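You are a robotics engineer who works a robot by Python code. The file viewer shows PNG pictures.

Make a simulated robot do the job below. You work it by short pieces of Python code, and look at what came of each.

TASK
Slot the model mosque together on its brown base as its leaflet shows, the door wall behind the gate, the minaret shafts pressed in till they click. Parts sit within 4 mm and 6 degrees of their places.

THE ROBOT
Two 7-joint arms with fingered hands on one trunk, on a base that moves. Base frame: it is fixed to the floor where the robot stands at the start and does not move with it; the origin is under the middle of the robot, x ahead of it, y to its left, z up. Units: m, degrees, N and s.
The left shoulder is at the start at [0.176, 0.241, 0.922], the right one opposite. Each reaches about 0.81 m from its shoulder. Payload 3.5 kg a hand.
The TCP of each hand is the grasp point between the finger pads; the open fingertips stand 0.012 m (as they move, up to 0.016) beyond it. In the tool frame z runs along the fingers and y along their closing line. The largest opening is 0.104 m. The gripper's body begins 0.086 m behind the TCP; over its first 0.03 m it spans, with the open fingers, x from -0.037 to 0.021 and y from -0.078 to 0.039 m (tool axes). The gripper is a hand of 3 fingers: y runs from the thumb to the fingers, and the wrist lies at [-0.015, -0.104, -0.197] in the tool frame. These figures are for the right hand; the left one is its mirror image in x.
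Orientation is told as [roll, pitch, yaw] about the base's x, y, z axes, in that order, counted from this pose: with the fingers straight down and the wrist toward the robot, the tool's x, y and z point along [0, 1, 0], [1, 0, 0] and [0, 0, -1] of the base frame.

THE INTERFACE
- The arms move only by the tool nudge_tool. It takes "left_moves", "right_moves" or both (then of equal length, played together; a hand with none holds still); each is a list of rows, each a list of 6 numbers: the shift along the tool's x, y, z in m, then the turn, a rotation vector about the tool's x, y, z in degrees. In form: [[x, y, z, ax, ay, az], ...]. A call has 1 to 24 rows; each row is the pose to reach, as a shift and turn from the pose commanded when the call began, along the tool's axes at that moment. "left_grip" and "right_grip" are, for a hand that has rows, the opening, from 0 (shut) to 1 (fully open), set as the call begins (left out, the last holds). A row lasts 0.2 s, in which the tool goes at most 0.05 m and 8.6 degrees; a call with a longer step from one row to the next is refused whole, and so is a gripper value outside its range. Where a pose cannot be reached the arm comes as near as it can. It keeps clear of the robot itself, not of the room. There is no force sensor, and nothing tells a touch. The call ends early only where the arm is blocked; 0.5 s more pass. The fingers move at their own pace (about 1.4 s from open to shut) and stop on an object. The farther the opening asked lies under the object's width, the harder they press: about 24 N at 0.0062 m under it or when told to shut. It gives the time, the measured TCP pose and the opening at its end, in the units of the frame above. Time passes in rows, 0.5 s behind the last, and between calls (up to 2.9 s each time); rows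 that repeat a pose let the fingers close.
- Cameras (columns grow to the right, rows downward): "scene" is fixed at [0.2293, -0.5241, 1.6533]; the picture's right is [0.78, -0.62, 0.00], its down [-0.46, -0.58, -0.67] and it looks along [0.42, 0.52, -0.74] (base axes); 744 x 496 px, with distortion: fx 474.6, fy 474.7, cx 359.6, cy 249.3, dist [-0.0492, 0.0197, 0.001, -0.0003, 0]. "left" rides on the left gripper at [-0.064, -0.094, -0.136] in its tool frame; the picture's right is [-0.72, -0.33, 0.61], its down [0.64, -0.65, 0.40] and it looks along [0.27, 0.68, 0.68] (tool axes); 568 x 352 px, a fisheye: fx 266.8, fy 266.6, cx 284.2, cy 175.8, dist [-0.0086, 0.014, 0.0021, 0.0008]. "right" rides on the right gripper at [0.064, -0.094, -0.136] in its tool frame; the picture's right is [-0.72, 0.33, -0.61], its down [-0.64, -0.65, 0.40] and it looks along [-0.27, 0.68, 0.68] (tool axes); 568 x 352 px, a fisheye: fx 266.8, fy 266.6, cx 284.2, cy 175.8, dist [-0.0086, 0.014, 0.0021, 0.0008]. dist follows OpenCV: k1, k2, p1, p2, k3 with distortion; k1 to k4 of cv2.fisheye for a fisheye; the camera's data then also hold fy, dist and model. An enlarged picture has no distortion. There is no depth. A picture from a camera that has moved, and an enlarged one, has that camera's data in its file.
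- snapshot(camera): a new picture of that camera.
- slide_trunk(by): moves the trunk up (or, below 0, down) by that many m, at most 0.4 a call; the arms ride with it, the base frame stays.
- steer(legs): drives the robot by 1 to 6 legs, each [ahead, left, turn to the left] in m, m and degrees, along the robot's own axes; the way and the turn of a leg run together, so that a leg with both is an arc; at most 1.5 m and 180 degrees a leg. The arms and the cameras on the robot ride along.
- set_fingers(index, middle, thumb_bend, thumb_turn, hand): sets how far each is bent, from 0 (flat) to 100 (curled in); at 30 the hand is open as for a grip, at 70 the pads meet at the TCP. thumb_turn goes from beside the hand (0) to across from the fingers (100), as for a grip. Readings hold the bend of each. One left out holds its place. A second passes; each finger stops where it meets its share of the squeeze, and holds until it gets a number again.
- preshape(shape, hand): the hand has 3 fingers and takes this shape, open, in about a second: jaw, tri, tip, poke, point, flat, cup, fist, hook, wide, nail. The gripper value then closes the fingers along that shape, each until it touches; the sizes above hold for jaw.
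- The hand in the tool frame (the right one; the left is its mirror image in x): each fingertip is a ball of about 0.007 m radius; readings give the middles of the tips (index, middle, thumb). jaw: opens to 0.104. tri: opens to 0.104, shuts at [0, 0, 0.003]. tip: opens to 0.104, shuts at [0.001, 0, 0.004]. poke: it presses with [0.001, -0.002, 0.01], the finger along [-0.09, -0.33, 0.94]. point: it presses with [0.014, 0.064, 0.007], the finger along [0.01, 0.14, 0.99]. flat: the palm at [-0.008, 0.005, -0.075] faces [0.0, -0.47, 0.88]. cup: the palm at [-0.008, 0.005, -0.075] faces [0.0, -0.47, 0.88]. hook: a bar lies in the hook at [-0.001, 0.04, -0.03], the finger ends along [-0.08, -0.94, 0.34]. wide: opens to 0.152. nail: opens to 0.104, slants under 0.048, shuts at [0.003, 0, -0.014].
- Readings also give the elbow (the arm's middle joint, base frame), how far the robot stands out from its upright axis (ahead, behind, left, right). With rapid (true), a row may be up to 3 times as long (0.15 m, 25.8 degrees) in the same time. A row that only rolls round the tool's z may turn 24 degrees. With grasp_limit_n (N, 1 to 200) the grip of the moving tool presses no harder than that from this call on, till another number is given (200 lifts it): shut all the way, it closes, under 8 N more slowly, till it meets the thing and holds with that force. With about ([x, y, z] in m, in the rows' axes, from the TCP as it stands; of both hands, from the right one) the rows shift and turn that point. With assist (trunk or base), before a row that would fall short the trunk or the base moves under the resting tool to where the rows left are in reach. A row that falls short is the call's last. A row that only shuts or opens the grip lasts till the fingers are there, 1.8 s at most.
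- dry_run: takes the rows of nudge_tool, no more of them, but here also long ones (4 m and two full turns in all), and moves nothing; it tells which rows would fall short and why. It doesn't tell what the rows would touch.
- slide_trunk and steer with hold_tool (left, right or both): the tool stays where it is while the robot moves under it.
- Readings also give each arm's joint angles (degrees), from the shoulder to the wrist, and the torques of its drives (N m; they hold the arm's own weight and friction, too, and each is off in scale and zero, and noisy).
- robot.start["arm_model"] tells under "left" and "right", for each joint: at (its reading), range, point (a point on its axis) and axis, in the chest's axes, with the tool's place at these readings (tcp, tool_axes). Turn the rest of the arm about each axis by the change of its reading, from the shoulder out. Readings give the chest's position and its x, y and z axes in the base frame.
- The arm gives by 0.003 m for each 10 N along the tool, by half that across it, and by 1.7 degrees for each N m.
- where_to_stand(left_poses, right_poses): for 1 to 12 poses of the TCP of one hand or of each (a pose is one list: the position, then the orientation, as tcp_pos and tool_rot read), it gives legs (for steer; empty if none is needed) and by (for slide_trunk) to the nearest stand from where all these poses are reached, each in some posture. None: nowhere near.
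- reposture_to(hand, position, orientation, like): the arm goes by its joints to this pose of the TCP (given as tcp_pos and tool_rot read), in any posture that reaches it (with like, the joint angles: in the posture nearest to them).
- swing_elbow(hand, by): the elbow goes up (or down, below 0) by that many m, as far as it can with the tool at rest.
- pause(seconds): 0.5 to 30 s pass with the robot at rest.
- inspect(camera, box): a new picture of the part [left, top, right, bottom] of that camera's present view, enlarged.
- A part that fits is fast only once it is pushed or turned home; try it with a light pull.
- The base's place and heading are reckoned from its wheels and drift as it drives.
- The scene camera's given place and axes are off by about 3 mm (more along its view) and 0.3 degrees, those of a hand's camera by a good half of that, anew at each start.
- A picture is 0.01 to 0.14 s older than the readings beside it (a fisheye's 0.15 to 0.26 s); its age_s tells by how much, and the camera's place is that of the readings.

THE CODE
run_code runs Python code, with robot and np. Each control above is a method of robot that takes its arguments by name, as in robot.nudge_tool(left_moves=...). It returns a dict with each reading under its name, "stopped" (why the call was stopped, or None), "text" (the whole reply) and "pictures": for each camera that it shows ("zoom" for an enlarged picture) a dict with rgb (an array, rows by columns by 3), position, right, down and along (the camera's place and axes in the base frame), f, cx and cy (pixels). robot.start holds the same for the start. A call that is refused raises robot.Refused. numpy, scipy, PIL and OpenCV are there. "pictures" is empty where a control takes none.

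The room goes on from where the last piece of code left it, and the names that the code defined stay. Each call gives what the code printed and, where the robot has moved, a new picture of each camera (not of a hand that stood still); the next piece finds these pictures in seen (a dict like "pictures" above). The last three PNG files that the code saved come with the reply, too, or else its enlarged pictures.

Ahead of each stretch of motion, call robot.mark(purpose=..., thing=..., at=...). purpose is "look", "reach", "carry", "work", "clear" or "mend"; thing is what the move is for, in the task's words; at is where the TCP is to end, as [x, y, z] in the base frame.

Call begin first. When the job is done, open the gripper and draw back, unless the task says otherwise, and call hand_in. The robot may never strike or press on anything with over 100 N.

Request:
begin()

```text
The code runs in /workdir/runs/start0.
clock: 0.0
left_tcp_pos: [0.4876, 0.2354, 1.0852]
left_tool_rot: [0.1, 0.0, 0.0]
left_width: 0.1037
left_shape: jaw
left_bend: [30.0, 30.0, 30.0, 97.0]
left_fingertips: [[-0.0053, 0.0583, 0.0026], [0.0115, 0.0591, 0.0036], [-0.0004, -0.0592, 0.0021]]
left_joint angles: [160.7, 47.1, -68.8, 100.4, 100.8, -115.2, 56.7]
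left_joint torques: [7.58, -3.64, 2.96, -2.02, -0.43, 0.3, 0.0]
left_elbow: [0.3295, 0.4393, 1.0861]
right_tcp_pos: [0.4398, -0.179, 1.0546]
right_tool_rot: [0.0, 0.0, 0.0]
right_width: 0.1038
right_shape: jaw
right_bend: [30.0, 30.0, 30.0, 97.0]
right_fingertips: [[0.005, 0.0581, 0.0034], [-0.0105, 0.0593, 0.0043], [0.0006, -0.0586, 0.0024]]
right_joint angles: [160.3, 42.9, -64.8, 112.8, -72.1, 115.2, -104.9]
right_joint torques: [7.56, -2.41, 2.61, -2.7, -0.53, -0.18, 0.12]
right_elbow: [0.3404, -0.4292, 1.0979]
trunk travel left (down, up): [-0.025, 0.729]
robot x, y, heading: [-0.002, -0.0027, 0.3]
stands out: [0.564, 0.24, 0.517, 0.498]
chest position: [0.1585, -0.0002, 0.9315]
chest axes: [[0.8984, 0.0, -0.4392], [0.0, 1.0, 0.0], [0.4392, 0.0, 0.8984]]
at 0 s; pictures: scene, right, left
```

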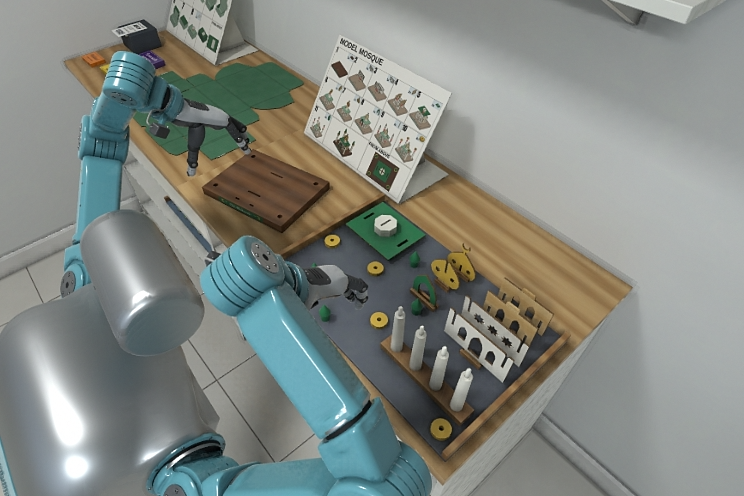

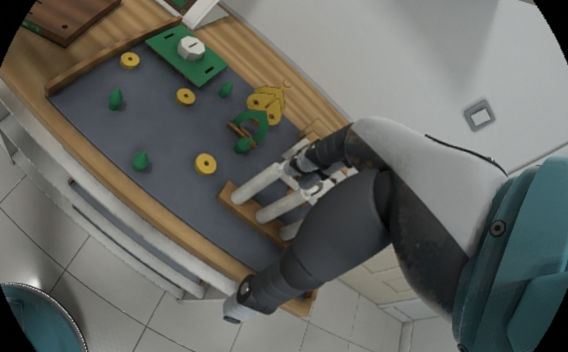

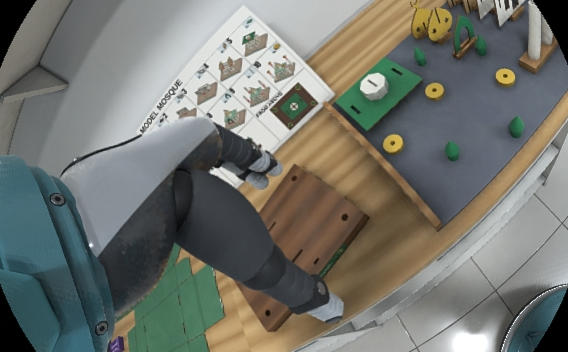

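```python
from PIL import Image
import cv2
print(robot.start.keys())
for k,v in robot.start['pictures'].items():
    print(k,{a:(b if a!='rgb' else b.shape) for a,b in v.items()})
r=robot.inspect(camera='scene',box=[295,25,465,210])
z=r['pictures']['zoom']
print({a:(b if a!='rgb' else b.shape) for a,b in z.items()})
print(r['text'])
```

```text
dict_keys(['stopped', 'text', 'clock', 'left_tcp_pos', 'left_tool_rot', 'left_width', 'left_shape', 'left_bend', 'left_fingertips', 'left_joint angles', 'left_joint torques', 'left_elbow', 'right_tcp_pos', 'right_tool_rot', 'right_width', 'right_shape', 'right_bend', 'right_fingertips', 'right_joint angles', 'right_joint torques', 'right_elbow', 'trunk travel left (down, up)', 'robot x, y, heading', 'stands out', 'chest position', 'chest axes', 'pictures', 'arm_model'])
scene {'position': array([ 0.2293, -0.5241,  1.6533]), 'right': array([ 0.7821, -0.6231,  0.    ]), 'down': array([-0.4626, -0.5806, -0.67  ]), 'along': array([ 0.4175,  0.524 , -0.7424]), 'f': 474.6, 'cx': 359.6, 'cy': 249.3, 'fy': 474.7, 'dist': array([-0.0492,  0.0197,  0.001 , -0.0003,  0.    ]), 'model': 'radial', 'age_s': 0.099, 'rgb': (496, 744, 3)}
right {'position': array([ 0.3441, -0.1147,  1.1889]), 'right': array([ 0.327 , -0.7188,  0.6135]), 'down': array([-0.653 , -0.6411, -0.4031]), 'along': array([ 0.6831, -0.2688, -0.6791]), 'f': 266.8, 'cx': 284.2, 'cy': 175.8, 'fy': 266.6, 'dist': array([-0.0086,  0.014 ,  0.0021,  0.0008]), 'model': 'fisheye', 'age_s': 0.244, 'rgb': (352, 568, 3)}
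left {'position': array([0.392 , 0.172 , 1.2217]), 'right': array([-0.3265, -0.7191, -0.6134]), 'down': array([-0.651 ,  0.6415, -0.4056]), 'along': array([ 0.6852,  0.2669, -0.6776]), 'f': 266.8, 'cx': 284.2, 'cy': 175.8, 'fy': 266.6, 'dist': array([-0.0086,  0.014 ,  0.0021,  0.0008]), 'model': 'fisheye', 'age_s': 0.249, 'rgb': (352, 568, 3)}
{'position': array([ 0.2293, -0.5241,  1.6533]), 'right': array([ 0.7821, -0.6231,  0.    ]), 'down': array([-0.4626, -0.5806, -0.67  ]), 'along': array([ 0.4175,  0.524 , -0.7424]), 'f': 1262.3, 'cx': 316.7, 'cy': 604.8, 'age_s': 0.099, 'rgb': (500, 744, 3)}
2.66 times; it has an f, cx and cy of its own
at 0 s; pictures: 002_zoom.png
```

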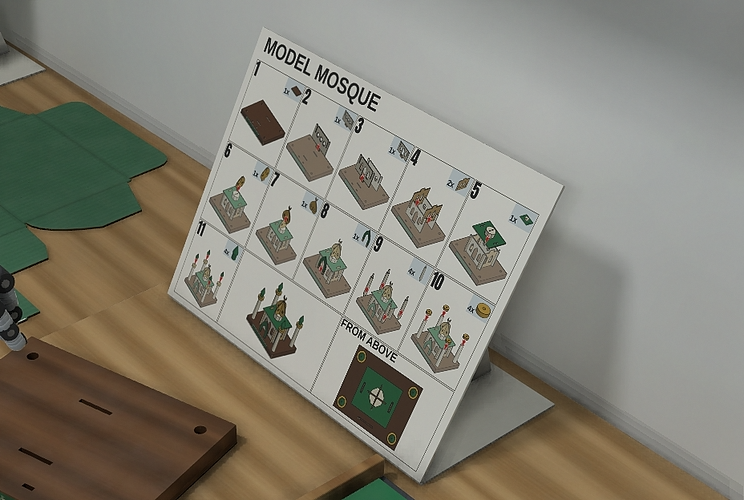

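```python
def zoom(cam,box,name=None):
    r=robot.inspect(camera=cam,box=[float(b) for b in box])
    z=r['pictures']['zoom']
    if name: Image.fromarray(z['rgb']).save(name)
    return z
z1=zoom('scene',[318,45,398,125],'a.png')
z2=zoom('scene',[370,65,450,145],'b.png')
z3=zoom('scene',[300,95,380,175],'c.png')
```

```text
at 0 s; pictures: a.png, b.png, c.png
```

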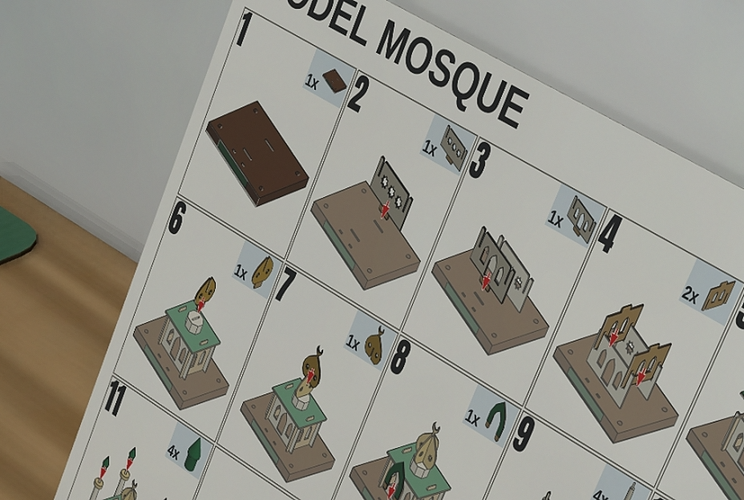

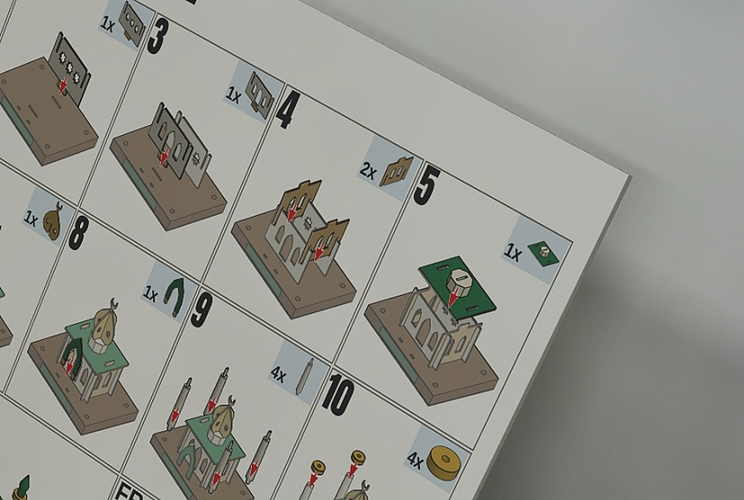

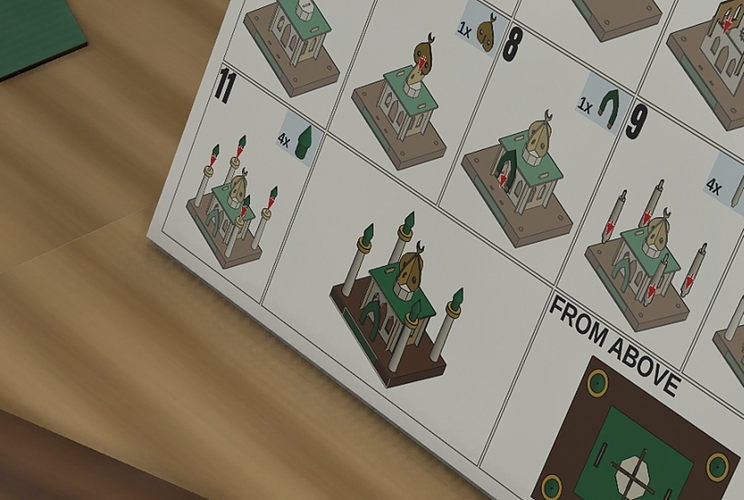

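```python
z4=zoom('scene',[355,120,435,200],'a.png')
z5=zoom('scene',[200,140,335,240],'b.png')
z6=zoom('scene',[420,260,570,400],'c.png')
```

```text
at 0 s; pictures: a.png, b.png, c.png
```

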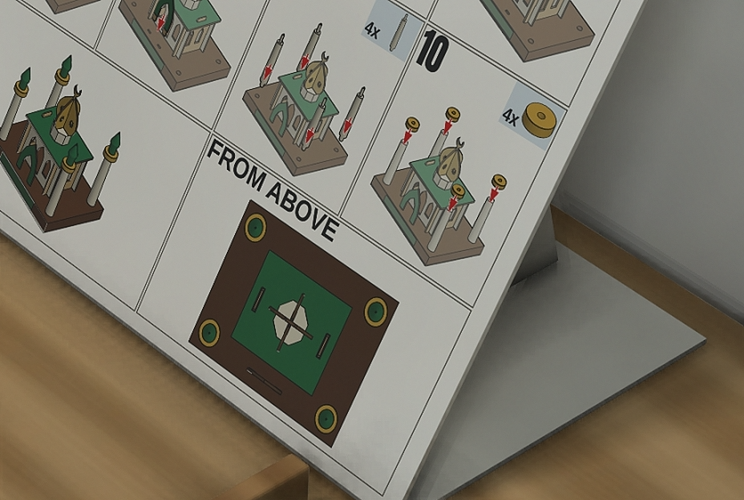

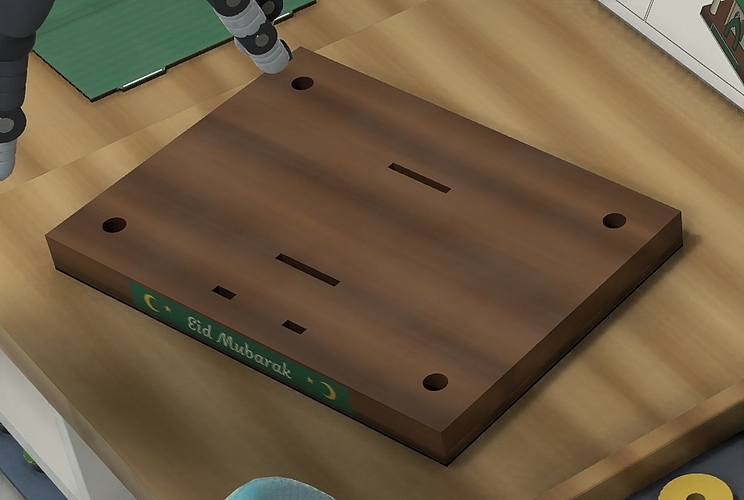

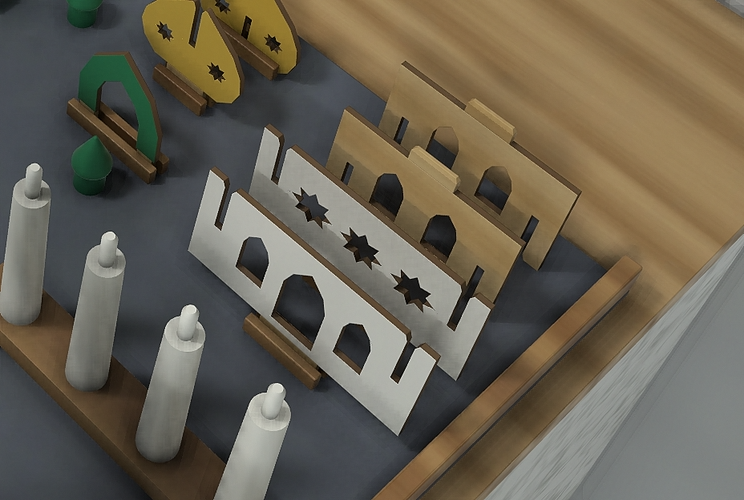

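```python
z7=zoom('scene',[320,195,440,275],'a.png')
z8=zoom('scene',[380,240,500,320],'b.png')
z9=zoom('scene',[360,295,500,445],'c.png')
```

```text
at 0 s; pictures: a.png, b.png, c.png
```

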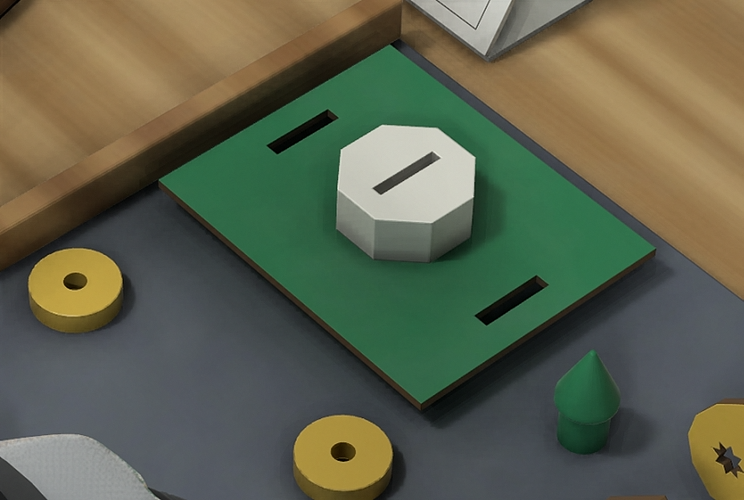

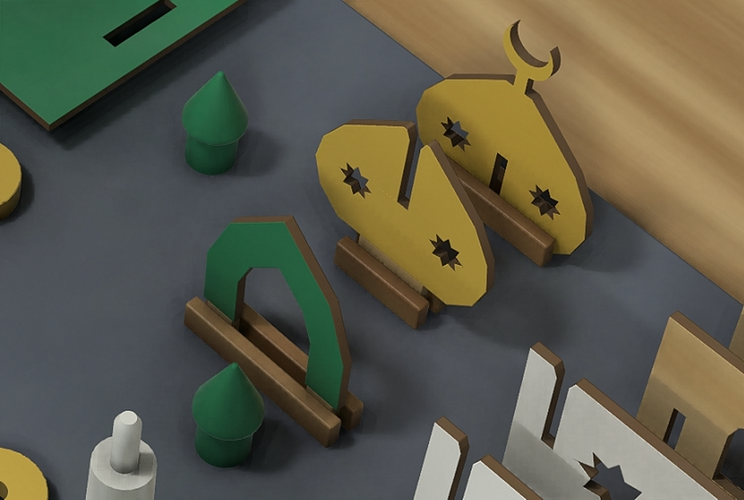

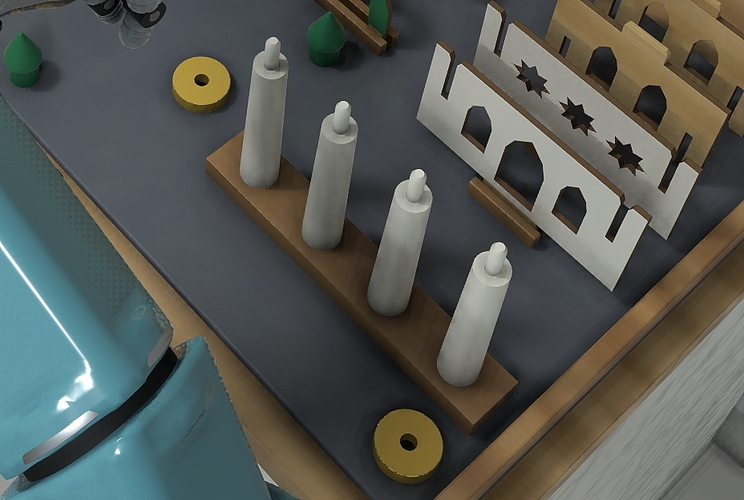

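```python
import pickle, json
from scipy.spatial.transform import Rotation as Rot
from scipy.optimize import least_squares
np.set_printoptions(precision=4,suppress=True,linewidth=160)
def axes(c): return np.array([c['right'],c['down'],c['along']])
def ray(c,u,v):
    fy=c.get('fy',c['f'])
    K=np.array([[c['f'],0,c['cx']],[0,fy,c['cy']],[0,0,1.]])
    p=np.array([[[u,v]]],float)
    if 'dist' in c and c.get('dist') is not None:
        if c['model']=='fisheye':
            q=cv2.fisheye.undistortPoints(p,K,np.array(c['dist'],float))[0,0]
        else:
            q=cv2.undistortPoints(p,K,np.array(c['dist'],float))[0,0]
    else:
        q=np.array([(u-c['cx'])/c['f'],(v-c['cy'])/fy])
    d=axes(c).T@np.array([q[0],q[1],1.])
    return np.array(c['position']),d/np.linalg.norm(d)
def proj(c,P):
    P=np.atleast_2d(np.array(P,float))
    q=(P-c['position'])@axes(c).T
    fy=c.get('fy',c['f'])
    K=np.array([[c['f'],0,c['cx']],[0,fy,c['cy']],[0,0,1.]])
    if 'dist' in c and c.get('dist') is not None:
        if c['model']=='fisheye':
            r=np.hypot(q[:,0],q[:,1]); th=np.arctan2(r,q[:,2]); k=c['dist']
            td=th*(1+k[0]*th**2+k[1]*th**4+k[2]*th**6+k[3]*th**8)
            s=td/np.maximum(r,1e-9)
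            return np.stack([c['cx']+c['f']*q[:,0]*s,c['cy']+fy*q[:,1]*s],1)
        else:
            return cv2.projectPoints(q,np.zeros(3),np.zeros(3),K,np.array(c['dist'],float))[0][:,0]
    return np.stack([c['cx']+c['f']*q[:,0]/q[:,2],c['cy']+fy*q[:,1]/q[:,2]],1)
def onz(c,u,v,z):
    o,d=ray(c,u,v); return o+d*(z-o[2])/d[2]
def tri(obs):
    A=np.zeros((3,3));b=np.zeros(3);R=[]
    for c,u,v in obs:
        o,d=ray(c,u,v); M=np.eye(3)-np.outer(d,d); A+=M;b+=M@o;R.append((o,M))
    P=np.linalg.solve(A,b)
    return P,[round(float(np.linalg.norm(M@(P-o))*1000),2) for o,M in R]
zl1=zoom('left',[230,150,385,340],'a.png')
zl2=zoom('left',[320,0,568,200],'b.png')
zr1=zoom('right',[90,10,320,200],'c.png')
for z in (zl1,zl2,zr1): print({a:(b if a!='rgb' else b.shape) for a,b in z.items()})
print(robot.start['arm_model'])
```

```text
{'position': array([0.392 , 0.172 , 1.2217]), 'right': array([-0.3265, -0.7191, -0.6134]), 'down': array([-0.651 ,  0.6415, -0.4056]), 'along': array([ 0.6852,  0.2669, -0.6776]), 'f': 665.5, 'cx': 209.4, 'cy': 67.6, 'age_s': 0.249, 'rgb': (568, 568, 3)}
{'position': array([0.392 , 0.172 , 1.2217]), 'right': array([-0.3265, -0.7191, -0.6134]), 'down': array([-0.651 ,  0.6415, -0.4056]), 'along': array([ 0.6852,  0.2669, -0.6776]), 'f': 247.6, 'cx': 36.9, 'cy': 530.7, 'age_s': 0.249, 'rgb': (568, 568, 3)}
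{'position': array([ 0.3441, -0.1147,  1.1889]), 'right': array([ 0.327 , -0.7188,  0.6135]), 'down': array([-0.653 , -0.6411, -0.4031]), 'along': array([ 0.6831, -0.2688, -0.6791]), 'f': 464.4, 'cx': 495.3, 'cy': 469.7, 'age_s': 0.244, 'rgb': (568, 568, 3)}
{'left': {'at': [160.65, 47.13, -68.79, 100.43, 100.8, -115.17, 56.7], 'range': [[-66.0, 170.0], [-23.0, 147.0], [-147.0, 147.0], [2.0, 144.0], [-164.0, 164.0], [-115.0, 115.0], [-172.0, 172.0]], 'point': [[0.02, 0.1735, 0.0], [0.02, 0.2405, 0.0], [0.0404, 0.3068, 0.0581], [0.0847, 0.4433, 0.2156], [0.0767, 0.3933, 0.2943], [0.0476, 0.2501, 0.4147], [0.0966, 0.2501, 0.3897]], 'axis': [[0.0, -1.0, 0.0], [-0.9435, 0.0, 0.3313], [-0.2254, -0.7329, -0.6419], [0.9675, -0.2462, -0.0587], [0.1539, 0.7565, -0.6357], [-0.3787, -0.549, -0.7451], [-0.8915, -0.0001, 0.4531]], 'slides': [False, False, False, False, False, False, False], 'tcp': [0.2281, 0.2351, 0.2833], 'tool_axes': [[-0.0001, 1.0, 0.0], [0.8983, 0.0, 0.4393], [0.4393, 0.0001, -0.8983]]}, 'right': {'at': [160.26, 42.87, -64.78, 112.78, -72.09, 115.16, -104.87], 'range': [[-66.0, 170.0], [-23.0, 147.0], [-147.0, 147.0], [2.0, 144.0], [-164.0, 164.0], [-115.0, 115.0], [-172.0, 172.0]], 'point': [[0.02, -0.1735, 0.0], [0.02, -0.2405, 0.0], [0.0424, -0.3021, 0.0624], [0.0891, -0.4267, 0.2288], [0.0691, -0.3594, 0.2908], [0.0172, -0.1938, 0.3664], [0.0663, -0.1938, 0.3415]], 'axis': [[0.0, -1.0, 0.0], [0.9413, 0.0, -0.3377], [0.2475, -0.6804, 0.6898], [-0.9494, -0.3122, 0.0326], [-0.2739, 0.8747, 0.3997], [-0.4379, 0.2566, -0.8616], [0.8915, 0.0001, -0.453]], 'slides': [False, False, False, False, False, False, False], 'tcp': [0.1977, -0.1787, 0.2351], 'tool_axes': [[-0.0002, 1.0, 0.0], [0.8983, 0.0002, 0.4394], [0.4394, 0.0, -0.8983]]}}
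at 0 s; pictures: a.png, b.png, c.png
```

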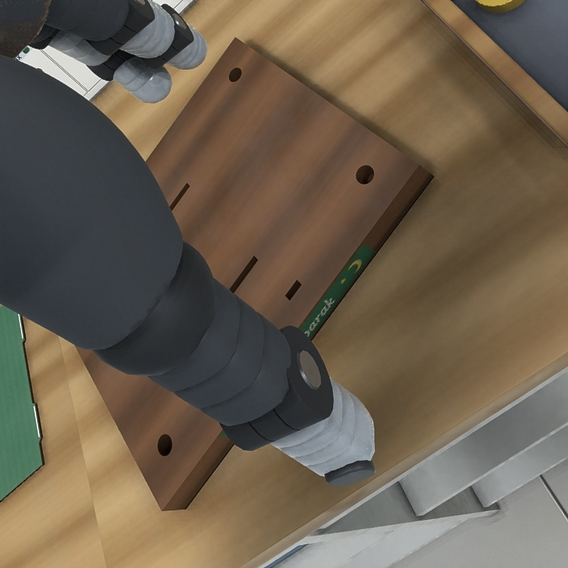

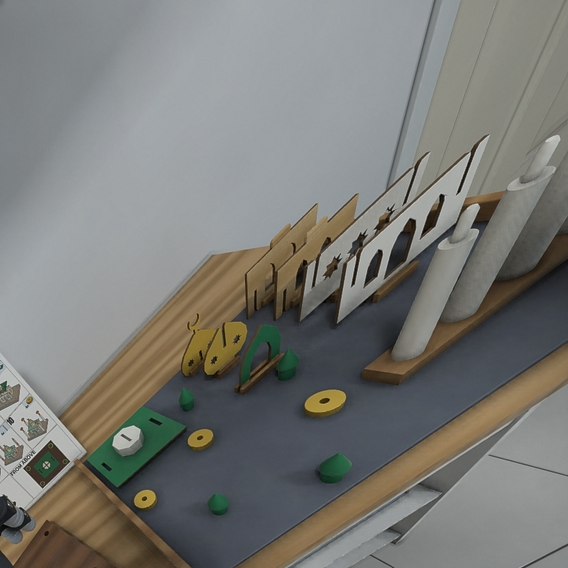

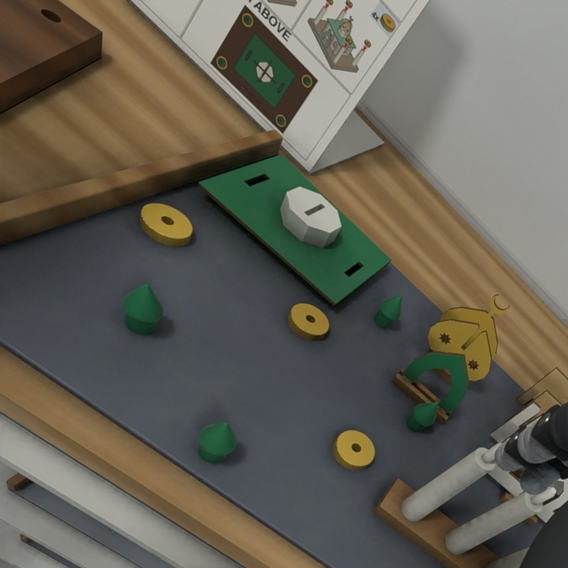

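```python
print('hB',tri([(z5,614,220),(zl1,235,75),(zr1,51,15)]))
print('hB',tri([(z5,614,220),(zl1,235,75)]))
print('hC',tri([(z5,435,382),(zl1,365,174)]))
print('hD',tri([(z5,114,225),(zl1,165,445)]))
print('B',tri([(z5,681,211),(zl1,236,37),(zr1,102,33)]))
print('C',tri([(z5,443,432),(zl1,418,165)]))
print('Cb',tri([(z5,446,465),(zl1,434,176)]))
print('D',tri([(z5,45,236),(zl1,163,511)]))
print('ring1',tri([(z7,75,281),(zl2,145,498),(zr1,167,220)]))
print('ring2',tri([(z7,343,451),(zl2,201,438),(zr1,310,319)]))
print('ring3',tri([(z9,202,79),(zl2,325,401),(zr1,356,447)]))
print('roof c1',tri([(z7,159,181),(zl2,119,486),(zr1,198,182)]))
print('roof c2',tri([(z7,421,403),(zl2,186,427),(zr1,337,302)]))
print('roof c3',tri([(z7,656,249),(zl2,143,406),(zr1,390,260)]))
print('roof c4',tri([(z7,391,45),(zl2,86,462),(zr1,277,155)]))
print('shaft1 tip',tri([(z9,273,39),(zl2,476,206)]))
print('shaft2 tip',tri([(z9,344,103),(zl2,556,137)]))
```

```text
hB (array([0.743 , 0.3015, 0.8447]), [3.43, 3.48, 2.14])
hB (array([0.7408, 0.301 , 0.8473]), [3.19, 3.19])
hC (array([0.603 , 0.2569, 0.8443]), [3.56, 3.56])
hD (array([0.5362, 0.4694, 0.8401]), [4.19, 4.19])
B (array([0.7749, 0.2854, 0.8441]), [2.9, 3.67, 2.29])
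C (array([0.5881, 0.2269, 0.8414]), [3.06, 3.06])
Cb (array([0.5864, 0.2259, 0.8203]), [3.24, 3.24])
D (array([0.5054, 0.4905, 0.8338]), [3.99, 3.99])
ring1 (array([0.6585, 0.115 , 0.8385]), [2.79, 3.02, 1.11])
ring2 (array([ 0.6832, -0.0134,  0.8377]), [1.55, 1.88, 1.16])
ring3 (array([ 0.6013, -0.1233,  0.8373]), [1.33, 1.34, 0.5])
roof c1 (array([0.7104, 0.1312, 0.847 ]), [2.1, 2.83, 1.01])
roof c2 (array([ 0.7184, -0.0165,  0.8432]), [2.69, 2.04, 1.95])
roof c3 (array([ 0.8368, -0.0144,  0.8439]), [0.75, 2.15, 1.51])
roof c4 (array([0.8376, 0.1416, 0.8374]), [1.04, 1.79, 1.22])
shaft1 tip (array([ 0.5824, -0.1956,  0.9764]), [0.38, 0.38])
shaft2 tip (array([ 0.584 , -0.2478,  0.9767]), [0.33, 0.33])
at 0 s; pictures: none, as the robot has not moved
```

```python
import time
s_w1=zoom('scene',[435,295,535,385],'a.png')
s_w2=zoom('scene',[470,270,570,350],'b.png')
l_w=zoom('left',[465,0,545,50],'c.png')
for z in (s_w1,s_w2,l_w): print({a:(b if a!='rgb' else b.shape) for a,b in z.items()})
```

```text
{'position': array([ 0.2293, -0.5241,  1.6533]), 'right': array([ 0.7821, -0.6231,  0.    ]), 'down': array([-0.4626, -0.5806, -0.67  ]), 'along': array([ 0.4175,  0.524 , -0.7424]), 'f': 2604.5, 'cx': -321.3, 'cy': -251.0, 'age_s': 0.099, 'rgb': (500, 744, 3)}
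{'position': array([ 0.2293, -0.5241,  1.6533]), 'right': array([ 0.7821, -0.6231,  0.    ]), 'down': array([-0.4626, -0.5806, -0.67  ]), 'along': array([ 0.4175,  0.524 , -0.7424]), 'f': 2934.2, 'cx': -627.8, 'cy': -128.4, 'age_s': 0.099, 'rgb': (500, 744, 3)}
{'position': array([0.392 , 0.172 , 1.2217]), 'right': array([-0.3265, -0.7191, -0.6134]), 'down': array([-0.651 ,  0.6415, -0.4056]), 'along': array([ 0.6852,  0.2669, -0.6776]), 'f': 372.0, 'cx': -230.0, 'cy': 797.6, 'age_s': 0.249, 'rgb': (568, 568, 3)}
at 0 s; pictures: a.png, b.png, c.png
```

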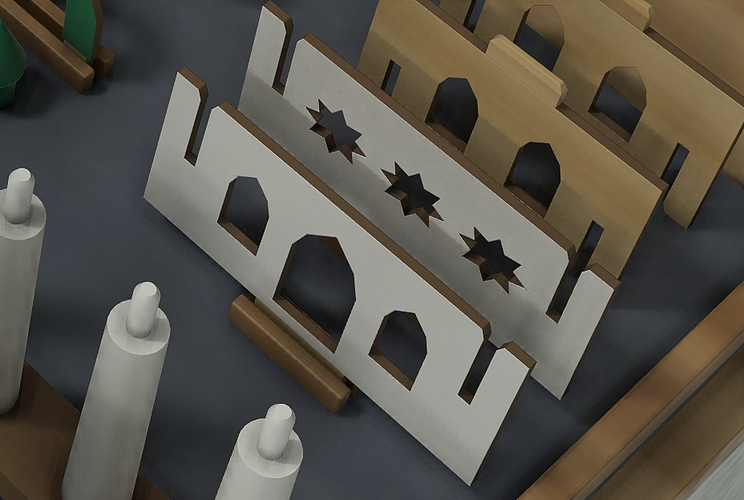

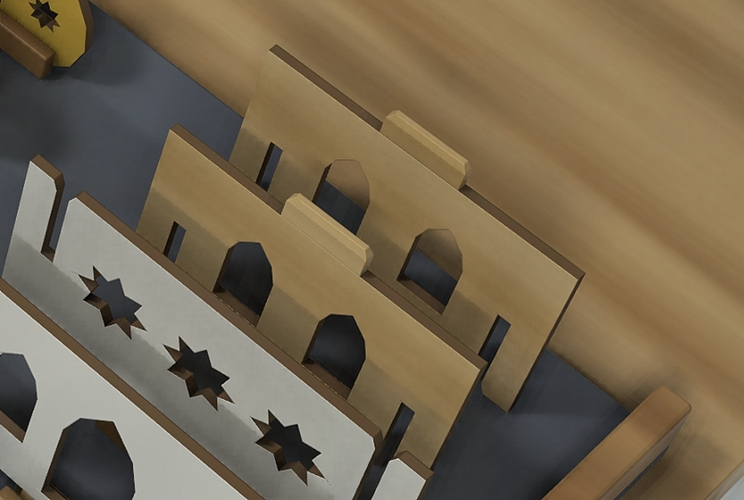

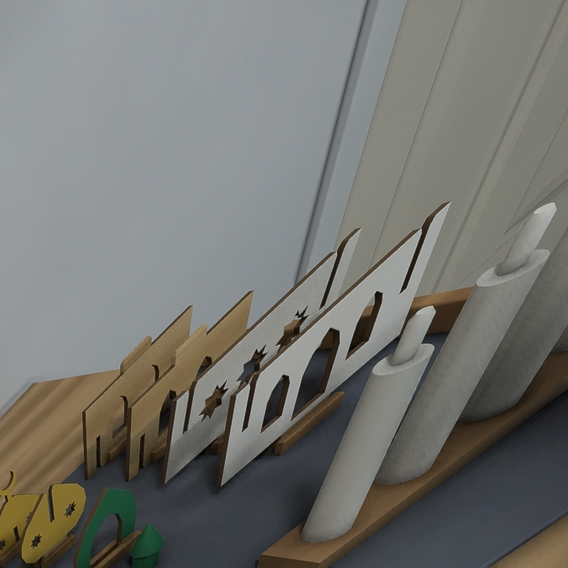

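```python
def T(name,*obs):
    P,r=tri(list(obs)); print(name,P,r); return P
dTL=T('door TL',(s_w1,177,72),(l_w,236,397))
dBL=T('door BL',(s_w1,144,197),(l_w,221,486))
dTR=T('door TR',(s_w1,529,368),(l_w,450,203))
bTL=T('back TL',(s_w1,263,6),(l_w,177,401))
bTR=T('back TR',(s_w1,615,287),(l_w,361,228))
s1TL=T('s1 TL',(s_w2,169,129),(l_w,130,409))
s1TR=T('s1 TR',(s_w2,480,369),(l_w,253,292))
s2TL=T('s2 TL',(s_w2,269,50),(l_w,85,411))
s2TR=T('s2 TR',(s_w2,580,278),(l_w,192,306))
T('gate top',(z8,287,223),(zr1,465,356))
T('cap a',(z8,221,71),(zr1,402,294),(zl2,186,386))
T('cap b',(z8,235,362),(zr1,440,402),(zl2,292,348))
T('cap c',(zr1,147,283),(zl2,219,491))
T('cap d',(zr1,226,421),(zl2,341,453),(z9,22,32))
T('domeA starL',(z8,355,180),(zr1,445,339))
T('domeA starR',(z8,445,251),(zr1,473,365))
T('drum slot',(z7,406,174),(zr1,314,209),(zl2,126,437))
for u,v in [(273,39),(344,103),(418,171),(499,244)]: print(onz(z9,u,v,0.9765))
print('ring4',onz(z9,408,442,0.837))
for nm,(u,v) in dict(hA=(302,83),hB=(614,220),hC=(435,382),hD=(114,225),A=(300,46),B=(681,211),C=(443,432),D=(45,236),back=(420,178),door=(308,270),g1=(224,292),g2=(294,327)).items(): print(nm,onz(z5,u,v,0.844))
```

```text
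door TL [ 0.6852 -0.2269  0.9173] [1.18, 1.18]
door BL [ 0.6827 -0.2279  0.8425] [1.59, 1.59]
door TR [ 0.6893 -0.375   0.9178] [0.68, 0.68]
back TL [ 0.7287 -0.2262  0.918 ] [1.41, 1.41]
back TR [ 0.7331 -0.3737  0.9185] [0.62, 0.62]
s1 TL [ 0.7827 -0.239   0.9039] [1.8, 1.8]
s1 TR [ 0.7855 -0.3572  0.9039] [0.73, 0.73]
s2 TL [ 0.8317 -0.2383  0.9054] [1.82, 1.82]
s2 TR [ 0.8356 -0.3561  0.9046] [0.77, 0.77]
gate top [ 0.7031 -0.1431  0.9177] [0.11, 0.11]
cap a [ 0.7596 -0.0576  0.8775] [0.59, 0.8, 1.24]
cap b [ 0.6765 -0.1538  0.8759] [0.8, 1.67, 1.08]
cap c [0.5691 0.0541 0.8767] [1.02, 1.02]
cap d [ 0.5216 -0.0464  0.8735] [0.94, 0.84, 1.76]
domeA starL [ 0.7654 -0.1196  0.8693] [0.67, 0.67]
domeA starR [ 0.7675 -0.1609  0.8686] [0.73, 0.73]
drum slot [0.7751 0.06   0.8666] [2.49, 1.5, 3.53]
[ 0.582  -0.1958  0.9765]
[ 0.5838 -0.2478  0.9765]
[ 0.585  -0.2991  0.9765]
[ 0.5869 -0.3509  0.9765]
ring4 [ 0.5385 -0.3636  0.837 ]
hA [0.6702 0.5083 0.844 ]
hB [0.7395 0.3011 0.844 ]
hC [0.5993 0.255  0.844 ]
hD [0.5303 0.4625 0.844 ]
A [0.6869 0.5395 0.844 ]
B [0.7716 0.2849 0.844 ]
C [0.5837 0.2229 0.844 ]
D [0.4978 0.477  0.844 ]
back [0.6776 0.395  0.844 ]
door [0.5924 0.3672 0.844 ]
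g1 [0.55   0.3792 0.844 ]
g2 [0.5648 0.3336 0.844 ]
at 0 s; pictures: none, as the robot has not moved
```

```python
poses=[[0.834,-0.30,0.89,0,0,1],[0.834,-0.30,0.99,0,0,1],[0.587,-0.35,1.0,0,0,30],[0.5385,-0.364,0.84,0,0,0],
[0.678,0.395,0.905,0,0,18],[0.678,0.395,0.99,0,0,18],[0.617,0.437,0.98,0,0,108],[0.617,0.437,0.91,0,0,108],[0.67,0.508,1.06,0,0,80],[0.67,0.508,0.93,0,0,80],[0.775,0.06,0.86,0,0,0],[0.635,0.382,1.08,0,0,18]]
try:
    r=robot.where_to_stand(right_poses=poses); print(r['text'])
except Exception as e: print(e)
poses2=[p[:] for p in poses]
for p in poses2:
    if p[5]>60: p[5]=-72 if p[5]>100 else 0
try:
    r=robot.where_to_stand(left_poses=poses2); print(r['text'])
except Exception as e: print(e)
```

```text
legs: [[0.3, 0.225, 0.0], [0.0, 0.0, 15.0]]
by: 0.2
legs: [[0.225, -0.075, 0.0], [0.0, 0.0, -30.0]]
by: 0.2
at 0 s; pictures: scene
```

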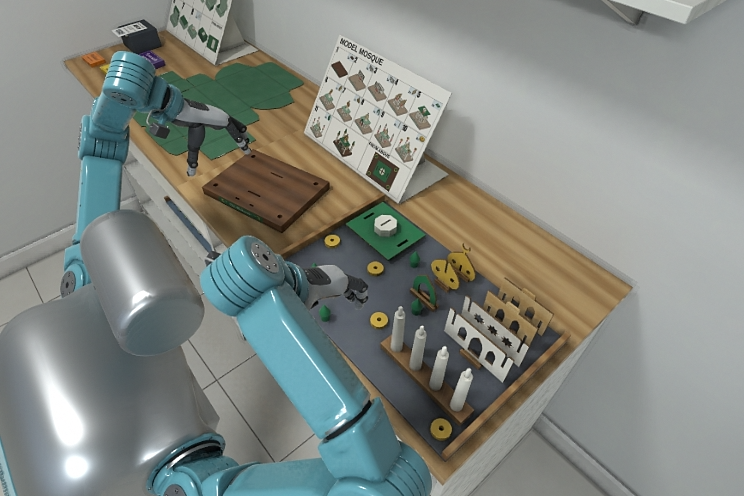

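```python
s_c=zoom('scene',[90,130,290,290],'a.png')
r_c=zoom('right',[0,80,330,352],'b.png')
l_c=zoom('left',[300,120,568,352],'c.png')
S0=robot.start['pictures']['scene'];R0=robot.start['pictures']['right'];L0=robot.start['pictures']['left']
for u,v in [(64,61),(130,143),(213,236),(443,483),(633,287)]: print(onz(S0,u,v,0.821))
```

```text
[0.4194 1.523  0.821 ]
[0.4258 0.8313 0.821 ]
[0.4455 0.32   0.821 ]
[ 0.4818 -0.428   0.821 ]
[ 1.1051 -0.406   0.821 ]
at 0 s; pictures: a.png, b.png, c.png
```

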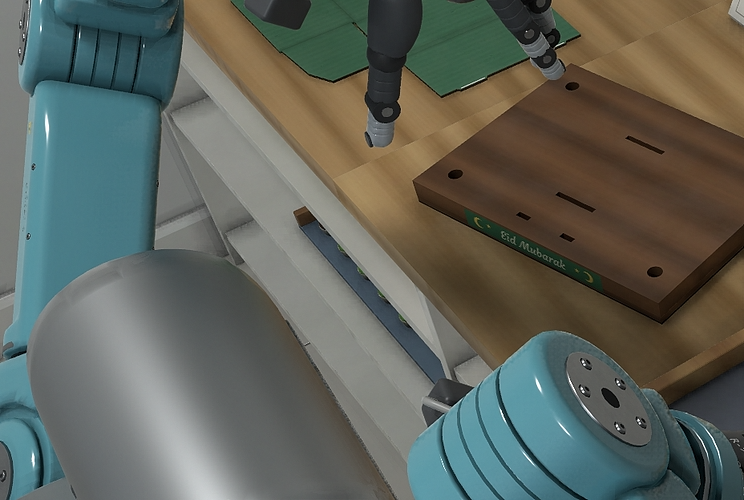

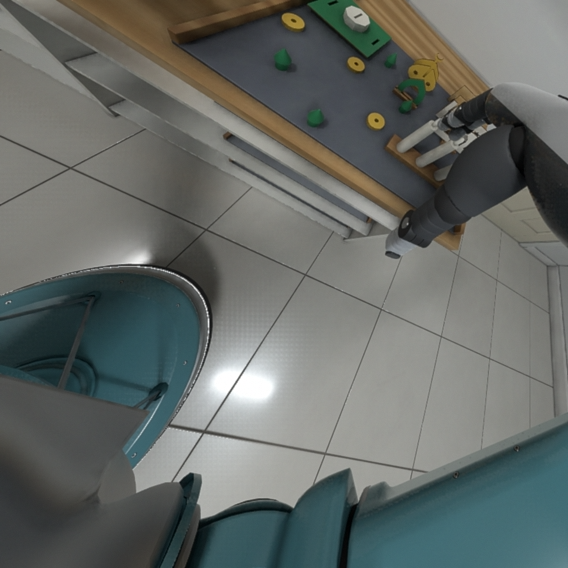

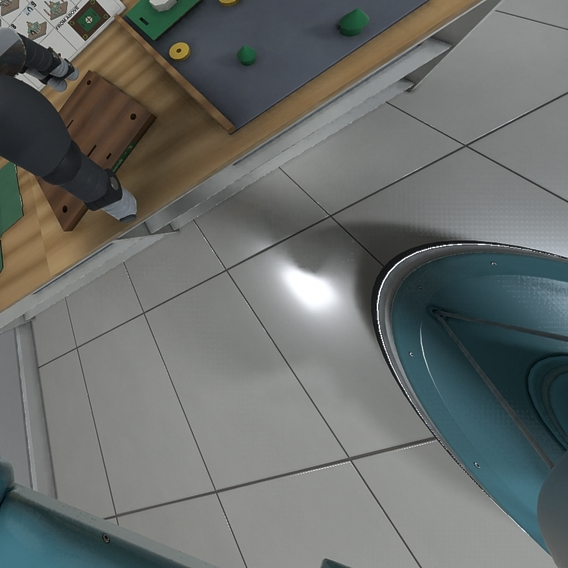

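```python
for u,v in [(412,90),(178,231),(280,168),(30,320)]: print('floor',onz(l_c,u,v,0.0))
for u,v in [(345,240),(116,117)]: print('floor r',onz(r_c,u,v,0.0))
print(tri([(l_c,412,90),(r_c,345,240)]),tri([(l_c,178,231),(r_c,116,117)]))
for zz in (0.05,0.15,0.25):
    print(zz,[np.round(onz(l_c,u,v,zz)[:2],3) for u,v in [(374,310),(400,256),(470,241),(400,400)]],[np.round(onz(r_c,u,v,zz)[:2],3) for u,v in [(212,320),(170,268),(180,405)]])
AM=robot.start['arm_model']
def fk_chest(hand,q,full=False):
    m=AM[hand]; Rm=np.eye(3); t=np.zeros(3); pts=[]
    for i in range(7):
        a=np.array(m['axis'][i]);a=a/np.linalg.norm(a);p=np.array(m['point'][i])
        pts.append(Rm@p+t)
        Ri=Rot.from_rotvec(a*np.radians(q[i]-m['at'][i])).as_matrix()
        t=Rm@(p-Ri@p)+t; Rm=Rm@Ri
    P=Rm@np.array(m['tcp'])+t; Rt=Rm@np.array(m['tool_axes']).T
    return (P,Rt,np.array(pts)) if full else (P,Rt)
R_ref=np.array([[0,1,0],[1,0,0],[0,0,-1.]]).T
def rpy2R(rpy): return Rot.from_euler('xyz',rpy,degrees=True).as_matrix()@R_ref
def R2rpy(R): return Rot.from_matrix(R@R_ref.T).as_euler('xyz',degrees=True)
st=robot.start
Cp=np.array(st['chest position']);CR=np.array(st['chest axes']).T
for h in ('left','right'):
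    P,Rt,pts=fk_chest(h,st[h+'_joint angles'],True)
    print(Cp+CR@P,R2rpy(CR@Rt)); print(Cp+pts@CR.T)
```

```text
floor [ 0.5303 -0.4074  0.    ]
floor [0.5055 0.5583 0.    ]
floor [0.5222 0.0678 0.    ]
floor [0.4803 1.5586 0.    ]
floor r [ 0.5295 -0.4061  0.    ]
floor r [0.498  0.5495 0.    ]
(array([ 0.5293, -0.4052,  0.0043]), [0.53, 0.53]) (array([ 0.5062,  0.5712, -0.0396]), [3.0, 3.0])
0.05 [array([0.146, 0.163]), array([0.217, 0.015]), array([ 0.197, -0.125]), array([0.009, 0.26 ])] [array([ 0.156, -0.161]), array([0.223, 0.041]), array([-0.003, -0.243])]
0.15 [array([0.167, 0.164]), array([0.232, 0.028]), array([ 0.214, -0.1  ]), array([0.042, 0.252])] [array([ 0.173, -0.157]), array([0.234, 0.028]), array([ 0.027, -0.232])]
0.25 [array([0.188, 0.165]), array([0.246, 0.042]), array([ 0.23 , -0.075]), array([0.074, 0.245])] [array([ 0.189, -0.153]), array([0.244, 0.014]), array([ 0.058, -0.221])]
[0.4877 0.2349 1.0861] [ 0.0248 -0.0265  0.0154]
[[0.1765 0.1733 0.9227]
 [0.1765 0.2403 0.9227]
 [0.2203 0.3066 0.966 ]
 [0.3292 0.443  1.0882]
 [0.3566 0.393  1.1624]
 [0.3832 0.2498 1.2834]
 [0.4163 0.2498 1.2394]]
[ 0.4393 -0.1792  1.0559] [-0.0521 -0.0439 -0.016 ]
[[ 0.1765 -0.1737  0.9227]
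 [ 0.1765 -0.2407  0.9227]
 [ 0.2239 -0.3023  0.9689]
 [ 0.3389 -0.427   1.098 ]
 [ 0.3481 -0.3597  1.1624]
 [ 0.3347 -0.1941  1.2531]
 [ 0.3679 -0.1942  1.2092]]
at 0 s; pictures: none, as the robot has not moved
```

```python
def ik(hand,P,Rt,Cp,CR,q0,w=0.002,qref=None):
    lo,hi=np.array(AM[hand]['range']).T
    Pc=CR.T@(np.array(P)-Cp);Rc=CR.T@Rt
    if qref is None: qref=q0
    def f(q):
        p,r=fk_chest(hand,q)
        return np.r_[(p-Pc)*1000,Rot.from_matrix(r@Rc.T).as_rotvec()*180/np.pi*2,w*(q-qref)]
    s=least_squares(f,np.clip(q0,lo+1e-3,hi-1e-3),bounds=(lo,hi),max_nfev=60)
    e=np.linalg.norm(s.fun[:6])
    return s.x,e,np.minimum(s.x-lo,hi-s.x)
def chest(bx,by,hd,cx,cz,pitch):
    Rz=Rot.from_euler('z',hd,degrees=True).as_matrix()
    return np.array([bx,by,0])+Rz@np.array([cx,0,cz]),Rz@Rot.from_euler('y',pitch,degrees=True).as_matrix()
# analytic family over the elbow swivel, by numeric continuation
def wrist(hand,P,Rt):
    w=np.array([-0.015 if hand=='right' else 0.015,-0.104,-0.197]); return np.array(P)+Rt@w
keyR={'s2':([0.836,-0.297,0.895],2),'s2up':([0.836,-0.297,0.99],2),'back':([0.731,-0.30,0.905],2),'roof':([0.775,0.06,0.86],0),'domeB':([0.81,-0.135,0.89],2),
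'sh4':([0.587,-0.351,0.94],0),'sh4up':([0.587,-0.351,1.02],0),'ring4':([0.5385,-0.364,0.84],0),'capd':([0.52,-0.046,0.85],0),
'Pback':([0.678,0.395,0.905],18),'Pbackup':([0.678,0.395,0.99],18),'PsL':([0.617,0.437,0.91],108),'PsR':([0.653,0.325,0.91],108),'Pdome':([0.635,0.382,1.0],108),'PdomeB':([0.635,0.382,1.06],18),'Pgate':([0.557,0.356,0.9],18),
'hA':([0.67,0.508,0.94],55),'hAup':([0.67,0.508,1.08],55),'hD':([0.53,0.4625,0.94],55),'hC':([0.6,0.255,0.94],40)}
import itertools
def evalstand(hand,keys,Cp,CR,verbose=False):
    sh=Cp+CR@np.array([0.02,0.2405*(1 if hand=='left' else -1),0])
    out={}
    for k,(P,yaw) in keys.items():
        out[k]=round(float(np.linalg.norm(wrist(hand,P,rpy2R([0,0,yaw]))-sh)),3)
    return sh,out
q=np.array(st['right_joint angles']);q[3]=2
P,Rt,pts=fk_chest('right',q,True);print('max wrist reach',np.linalg.norm(pts[5]-pts[1]))
for e in (20,30,40,60,144):
    q[3]=e;P,Rt,pts=fk_chest('right',q,True);print(e,np.linalg.norm(pts[5]-pts[1]))
for s in [(0.24,0.22,15,0,1.13,0),(0.24,0.22,25,0,1.13,0),(0.24,0.2,35,0,1.13,0),(0.15,0.25,10,0.1585,0.93,26)]:
    print(s,*evalstand('right',keyR,*chest(*s)))
```

```text
max wrist reach 0.5809563980935906
20 0.5812102021040142
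30 0.5751630462144895
40 0.5647458022478276
60 0.5311526960708656
144 0.23486019165211516
(0.24, 0.22, 15, 0, 1.13, 0) [ 0.3216 -0.0071  1.13  ] {'s2': 0.515, 's2up': 0.517, 'back': 0.438, 'roof': 0.361, 'domeB': 0.414, 'sh4': 0.394, 'sh4up': 0.403, 'ring4': 0.4, 'capd': 0.137, 'Pback': 0.443, 'Pbackup': 0.446, 'PsL': 0.49, 'PsR': 0.447, 'Pdome': 0.47, 'PdomeB': 0.426, 'Pgate': 0.348, 'hA': 0.518, 'hAup': 0.538, 'hD': 0.409, 'hC': 0.278}
(0.24, 0.22, 25, 0, 1.13, 0) [0.3598 0.0105 1.13  ] {'s2': 0.497, 's2up': 0.499, 'back': 0.425, 'roof': 0.322, 'domeB': 0.386, 'sh4': 0.396, 'sh4up': 0.406, 'ring4': 0.407, 'capd': 0.123, 'Pback': 0.407, 'Pbackup': 0.41, 'PsL': 0.451, 'PsR': 0.405, 'Pdome': 0.43, 'PdomeB': 0.393, 'Pgate': 0.318, 'hA': 0.482, 'hAup': 0.504, 'hD': 0.379, 'hC': 0.238}
(0.24, 0.2, 35, 0, 1.13, 0) [0.3943 0.0145 1.13  ] {'s2': 0.474, 's2up': 0.476, 'back': 0.408, 'roof': 0.288, 'domeB': 0.357, 'sh4': 0.391, 'sh4up': 0.4, 'ring4': 0.406, 'capd': 0.114, 'Pback': 0.385, 'Pbackup': 0.388, 'PsL': 0.425, 'PsR': 0.375, 'Pdome': 0.402, 'PdomeB': 0.375, 'Pgate': 0.305, 'hA': 0.46, 'hAup': 0.483, 'hD': 0.365, 'hC': 0.212}
(0.15, 0.25, 10, 0.1585, 0.93, 26) [0.3656 0.0438 0.9212] {'s2': 0.541, 's2up': 0.578, 'back': 0.482, 'roof': 0.334, 'domeB': 0.427, 'sh4': 0.478, 'sh4up': 0.519, 'ring4': 0.444, 'capd': 0.171, 'Pback': 0.416, 'Pbackup': 0.459, 'PsL': 0.461, 'PsR': 0.425, 'Pdome': 0.485, 'PdomeB': 0.478, 'Pgate': 0.333, 'hA': 0.5, 'hAup': 0.574, 'hD': 0.407, 'hC': 0.302}
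at 0 s; pictures: none, as the robot has not moved
```

```python
def ik_family(hand,P,Rt,Cp,CR,n=12,seed=0):
    rng=np.random.default_rng(seed);lo,hi=np.array(AM[hand]['range']).T;res=[]
    sgn=1 if hand=='right' else -1
    for i in range(n):
        q0=np.array([rng.uniform(0,160),rng.uniform(0,90),rng.uniform(-80,20),rng.uniform(30,130),-sgn*rng.uniform(-30,110),sgn*rng.uniform(20,110),-sgn*rng.uniform(-50,130)])
        q,e,m=ik(hand,P,Rt,Cp,CR,q0)
        if e<0.5:
            _,_,pts=fk_chest(hand,q,True)
            res.append((q,m.min(),Cp+CR@pts[3]))
    return res
keyR2=dict(keyR);keyR2['capd']=([0.52,-0.046,0.85],80);keyR2['hC']=([0.6,0.255,0.94],70);keyR2['sh1']=([0.582,-0.196,0.94],30)
t0=time.time()
for cz in (1.13,1.25):
    print('cz',cz)
    for k,(P,yaw) in keyR2.items():
        res=ik_family('right',P,rpy2R([0,0,yaw]),*chest(0.23,0.21,20,0,cz,0),n=6)
        if res:
            b=max(res,key=lambda r:r[1]);print(k,len(res),np.round(b[0]),round(b[1]),np.round(b[2],2))
        else: print(k,'none')
print(time.time()-t0)
```

```text
cz 1.13
s2 2 [ 94.  24. 101.  71. 120.  73.  94.] 42 [ 0.63 -0.06  1.14]
s2up 2 [104.  23.  92.  70. 112.  79. 101.] 36 [ 0.62 -0.06  1.19]
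back 2 [108.  23. 105.  97. 113.  75.  71.] 40 [ 0.62 -0.06  1.21]
roof 5 [  86.   66. -100.  117. -135.   71.  -97.] 27 [ 0.56 -0.21  1.11]
domeB 6 [ -11.   96.   -3.  104. -113.   46. -135.] 37 [ 0.47 -0.28  1.15]
sh4 2 [131.  36.  92. 108.  97.  77.  51.] 36 [ 0.56 -0.14  1.28]
sh4up 2 [130.  30.  80. 105.  92.  88.  60.] 27 [ 0.56 -0.11  1.29]
ring4 3 [129.  52. 100. 106. 103.  73.  35.] 38 [ 0.54 -0.2   1.23]
capd 3 [ 96.  -4. 115. 141.  94. 105. -18.] 3 [0.62 0.09 1.15]
Pback 5 [  91.   10.  -97.   94. -126.   82.  -89.] 33 [0.62 0.07 1.13]
Pbackup 6 [ 105.    9.  -97.   93. -113.   82.  -92.] 32 [0.61 0.07 1.2 ]
PsL 1 [ 83.  11. -85.  79. -83.  58. 156.] 16 [0.62 0.07 1.1 ]
PsR 1 [  97.   30. -105.   93.  -63.   47.  143.] 29 [ 0.63 -0.04  1.16]
Pdome 1 [ 110.   19. -106.   86.  -51.   50.  146.] 26 [0.62 0.02 1.22]
PdomeB 6 [ 113.   10.  -91.   98. -104.   90.  -90.] 25 [0.6  0.06 1.25]
Pgate 5 [ 108.    4. -111.  119. -117.   82.  -58.] 25 [0.6  0.1  1.21]
hA 6 [  91.   -3.  -91.   68. -112.   61. -138.] 20 [0.6  0.14 1.14]
hAup 6 [ 111.   -6.  -92.   58.  -90.   65. -147.] 17 [0.57 0.14 1.23]
hD 6 [  92.    1.  -90.  103. -123.   76. -108.] 24 [0.61 0.12 1.14]
hC 5 [  79.   47.  -76.  131. -112.   68. -145.] 13 [ 0.61 -0.12  1.09]
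sh1 3 [117.  17.  96. 129.  94.  96.  26.] 15 [ 0.61 -0.03  1.26]
cz 1.25
s2 2 [ 87.  32. 124.  61. 119.  56.  85.] 23 [ 0.62 -0.09  1.22]
s2up 2 [ 87.  24. 100.  70. 127.  74.  96.] 37 [ 0.63 -0.06  1.23]
back 2 [ 83.  24. 114.  89. 134.  78.  71.] 30 [ 0.63 -0.06  1.21]
roof 6 [  74.   59. -108.  106. -151.   59.  -85.] 13 [ 0.57 -0.18  1.19]
domeB 6 [  72.   83. -102.   95. -131.   34. -123.] 33 [ 0.49 -0.27  1.22]
sh4 3 [123.  49. 110. 104. 108.  68.  38.] 37 [ 0.56 -0.19  1.34]
sh4up 2 [133.  40.  97. 108.  99.  71.  46.] 36 [ 0.55 -0.16  1.39]
ring4 4 [124.  70. 121.  94. 106.  58.  24.] 26 [ 0.5  -0.26  1.28]
capd 6 [ 87.   6. 137. 127. 110.  91. -21.] 10 [0.63 0.05 1.21]
Pback 5 [  84.    6. -111.   87. -135.   70.  -80.] 29 [0.61 0.09 1.21]
Pbackup 5 [  89.    9. -101.   93. -129.   79.  -87.] 32 [0.62 0.08 1.24]
PsL 2 [ 66.   8. -81.  72.  85. -55. -33.] 31 [0.6  0.07 1.13]
PsR 2 [ 60.  27. -73.  87.  86. -60. -39.] 50 [ 0.6  -0.03  1.12]
Pdome 1 [ 82.  21. -89.  86. -80.  54. 152.] 20 [0.63 0.01 1.21]
PdomeB 5 [ 105.    9. -104.  104. -116.   81.  -79.] 32 [0.61 0.07 1.32]
Pgate 6 [  98.   -5. -128.  111. -130.   73.  -46.] 18 [0.59 0.14 1.28]
hA 5 [  76.   -5.  -92.   62. -126.   53. -137.] 18 [0.59 0.14 1.18]
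hAup 6 [  93.   -3.  -89.   67. -111.   63. -139.] 20 [0.6  0.14 1.27]
hD 5 [  78.    0. -100.   99. -139.   69. -105.] 23 [0.6  0.12 1.18]
hC 5 [  79.   46. -102.  126. -133.   49. -136.] 18 [ 0.61 -0.12  1.2 ]
sh1 4 [111.  30. 118. 124. 107.  83.  14.] 20 [ 0.61 -0.09  1.33]
47.42218494415283
at 0 s; pictures: none, as the robot has not moved
```

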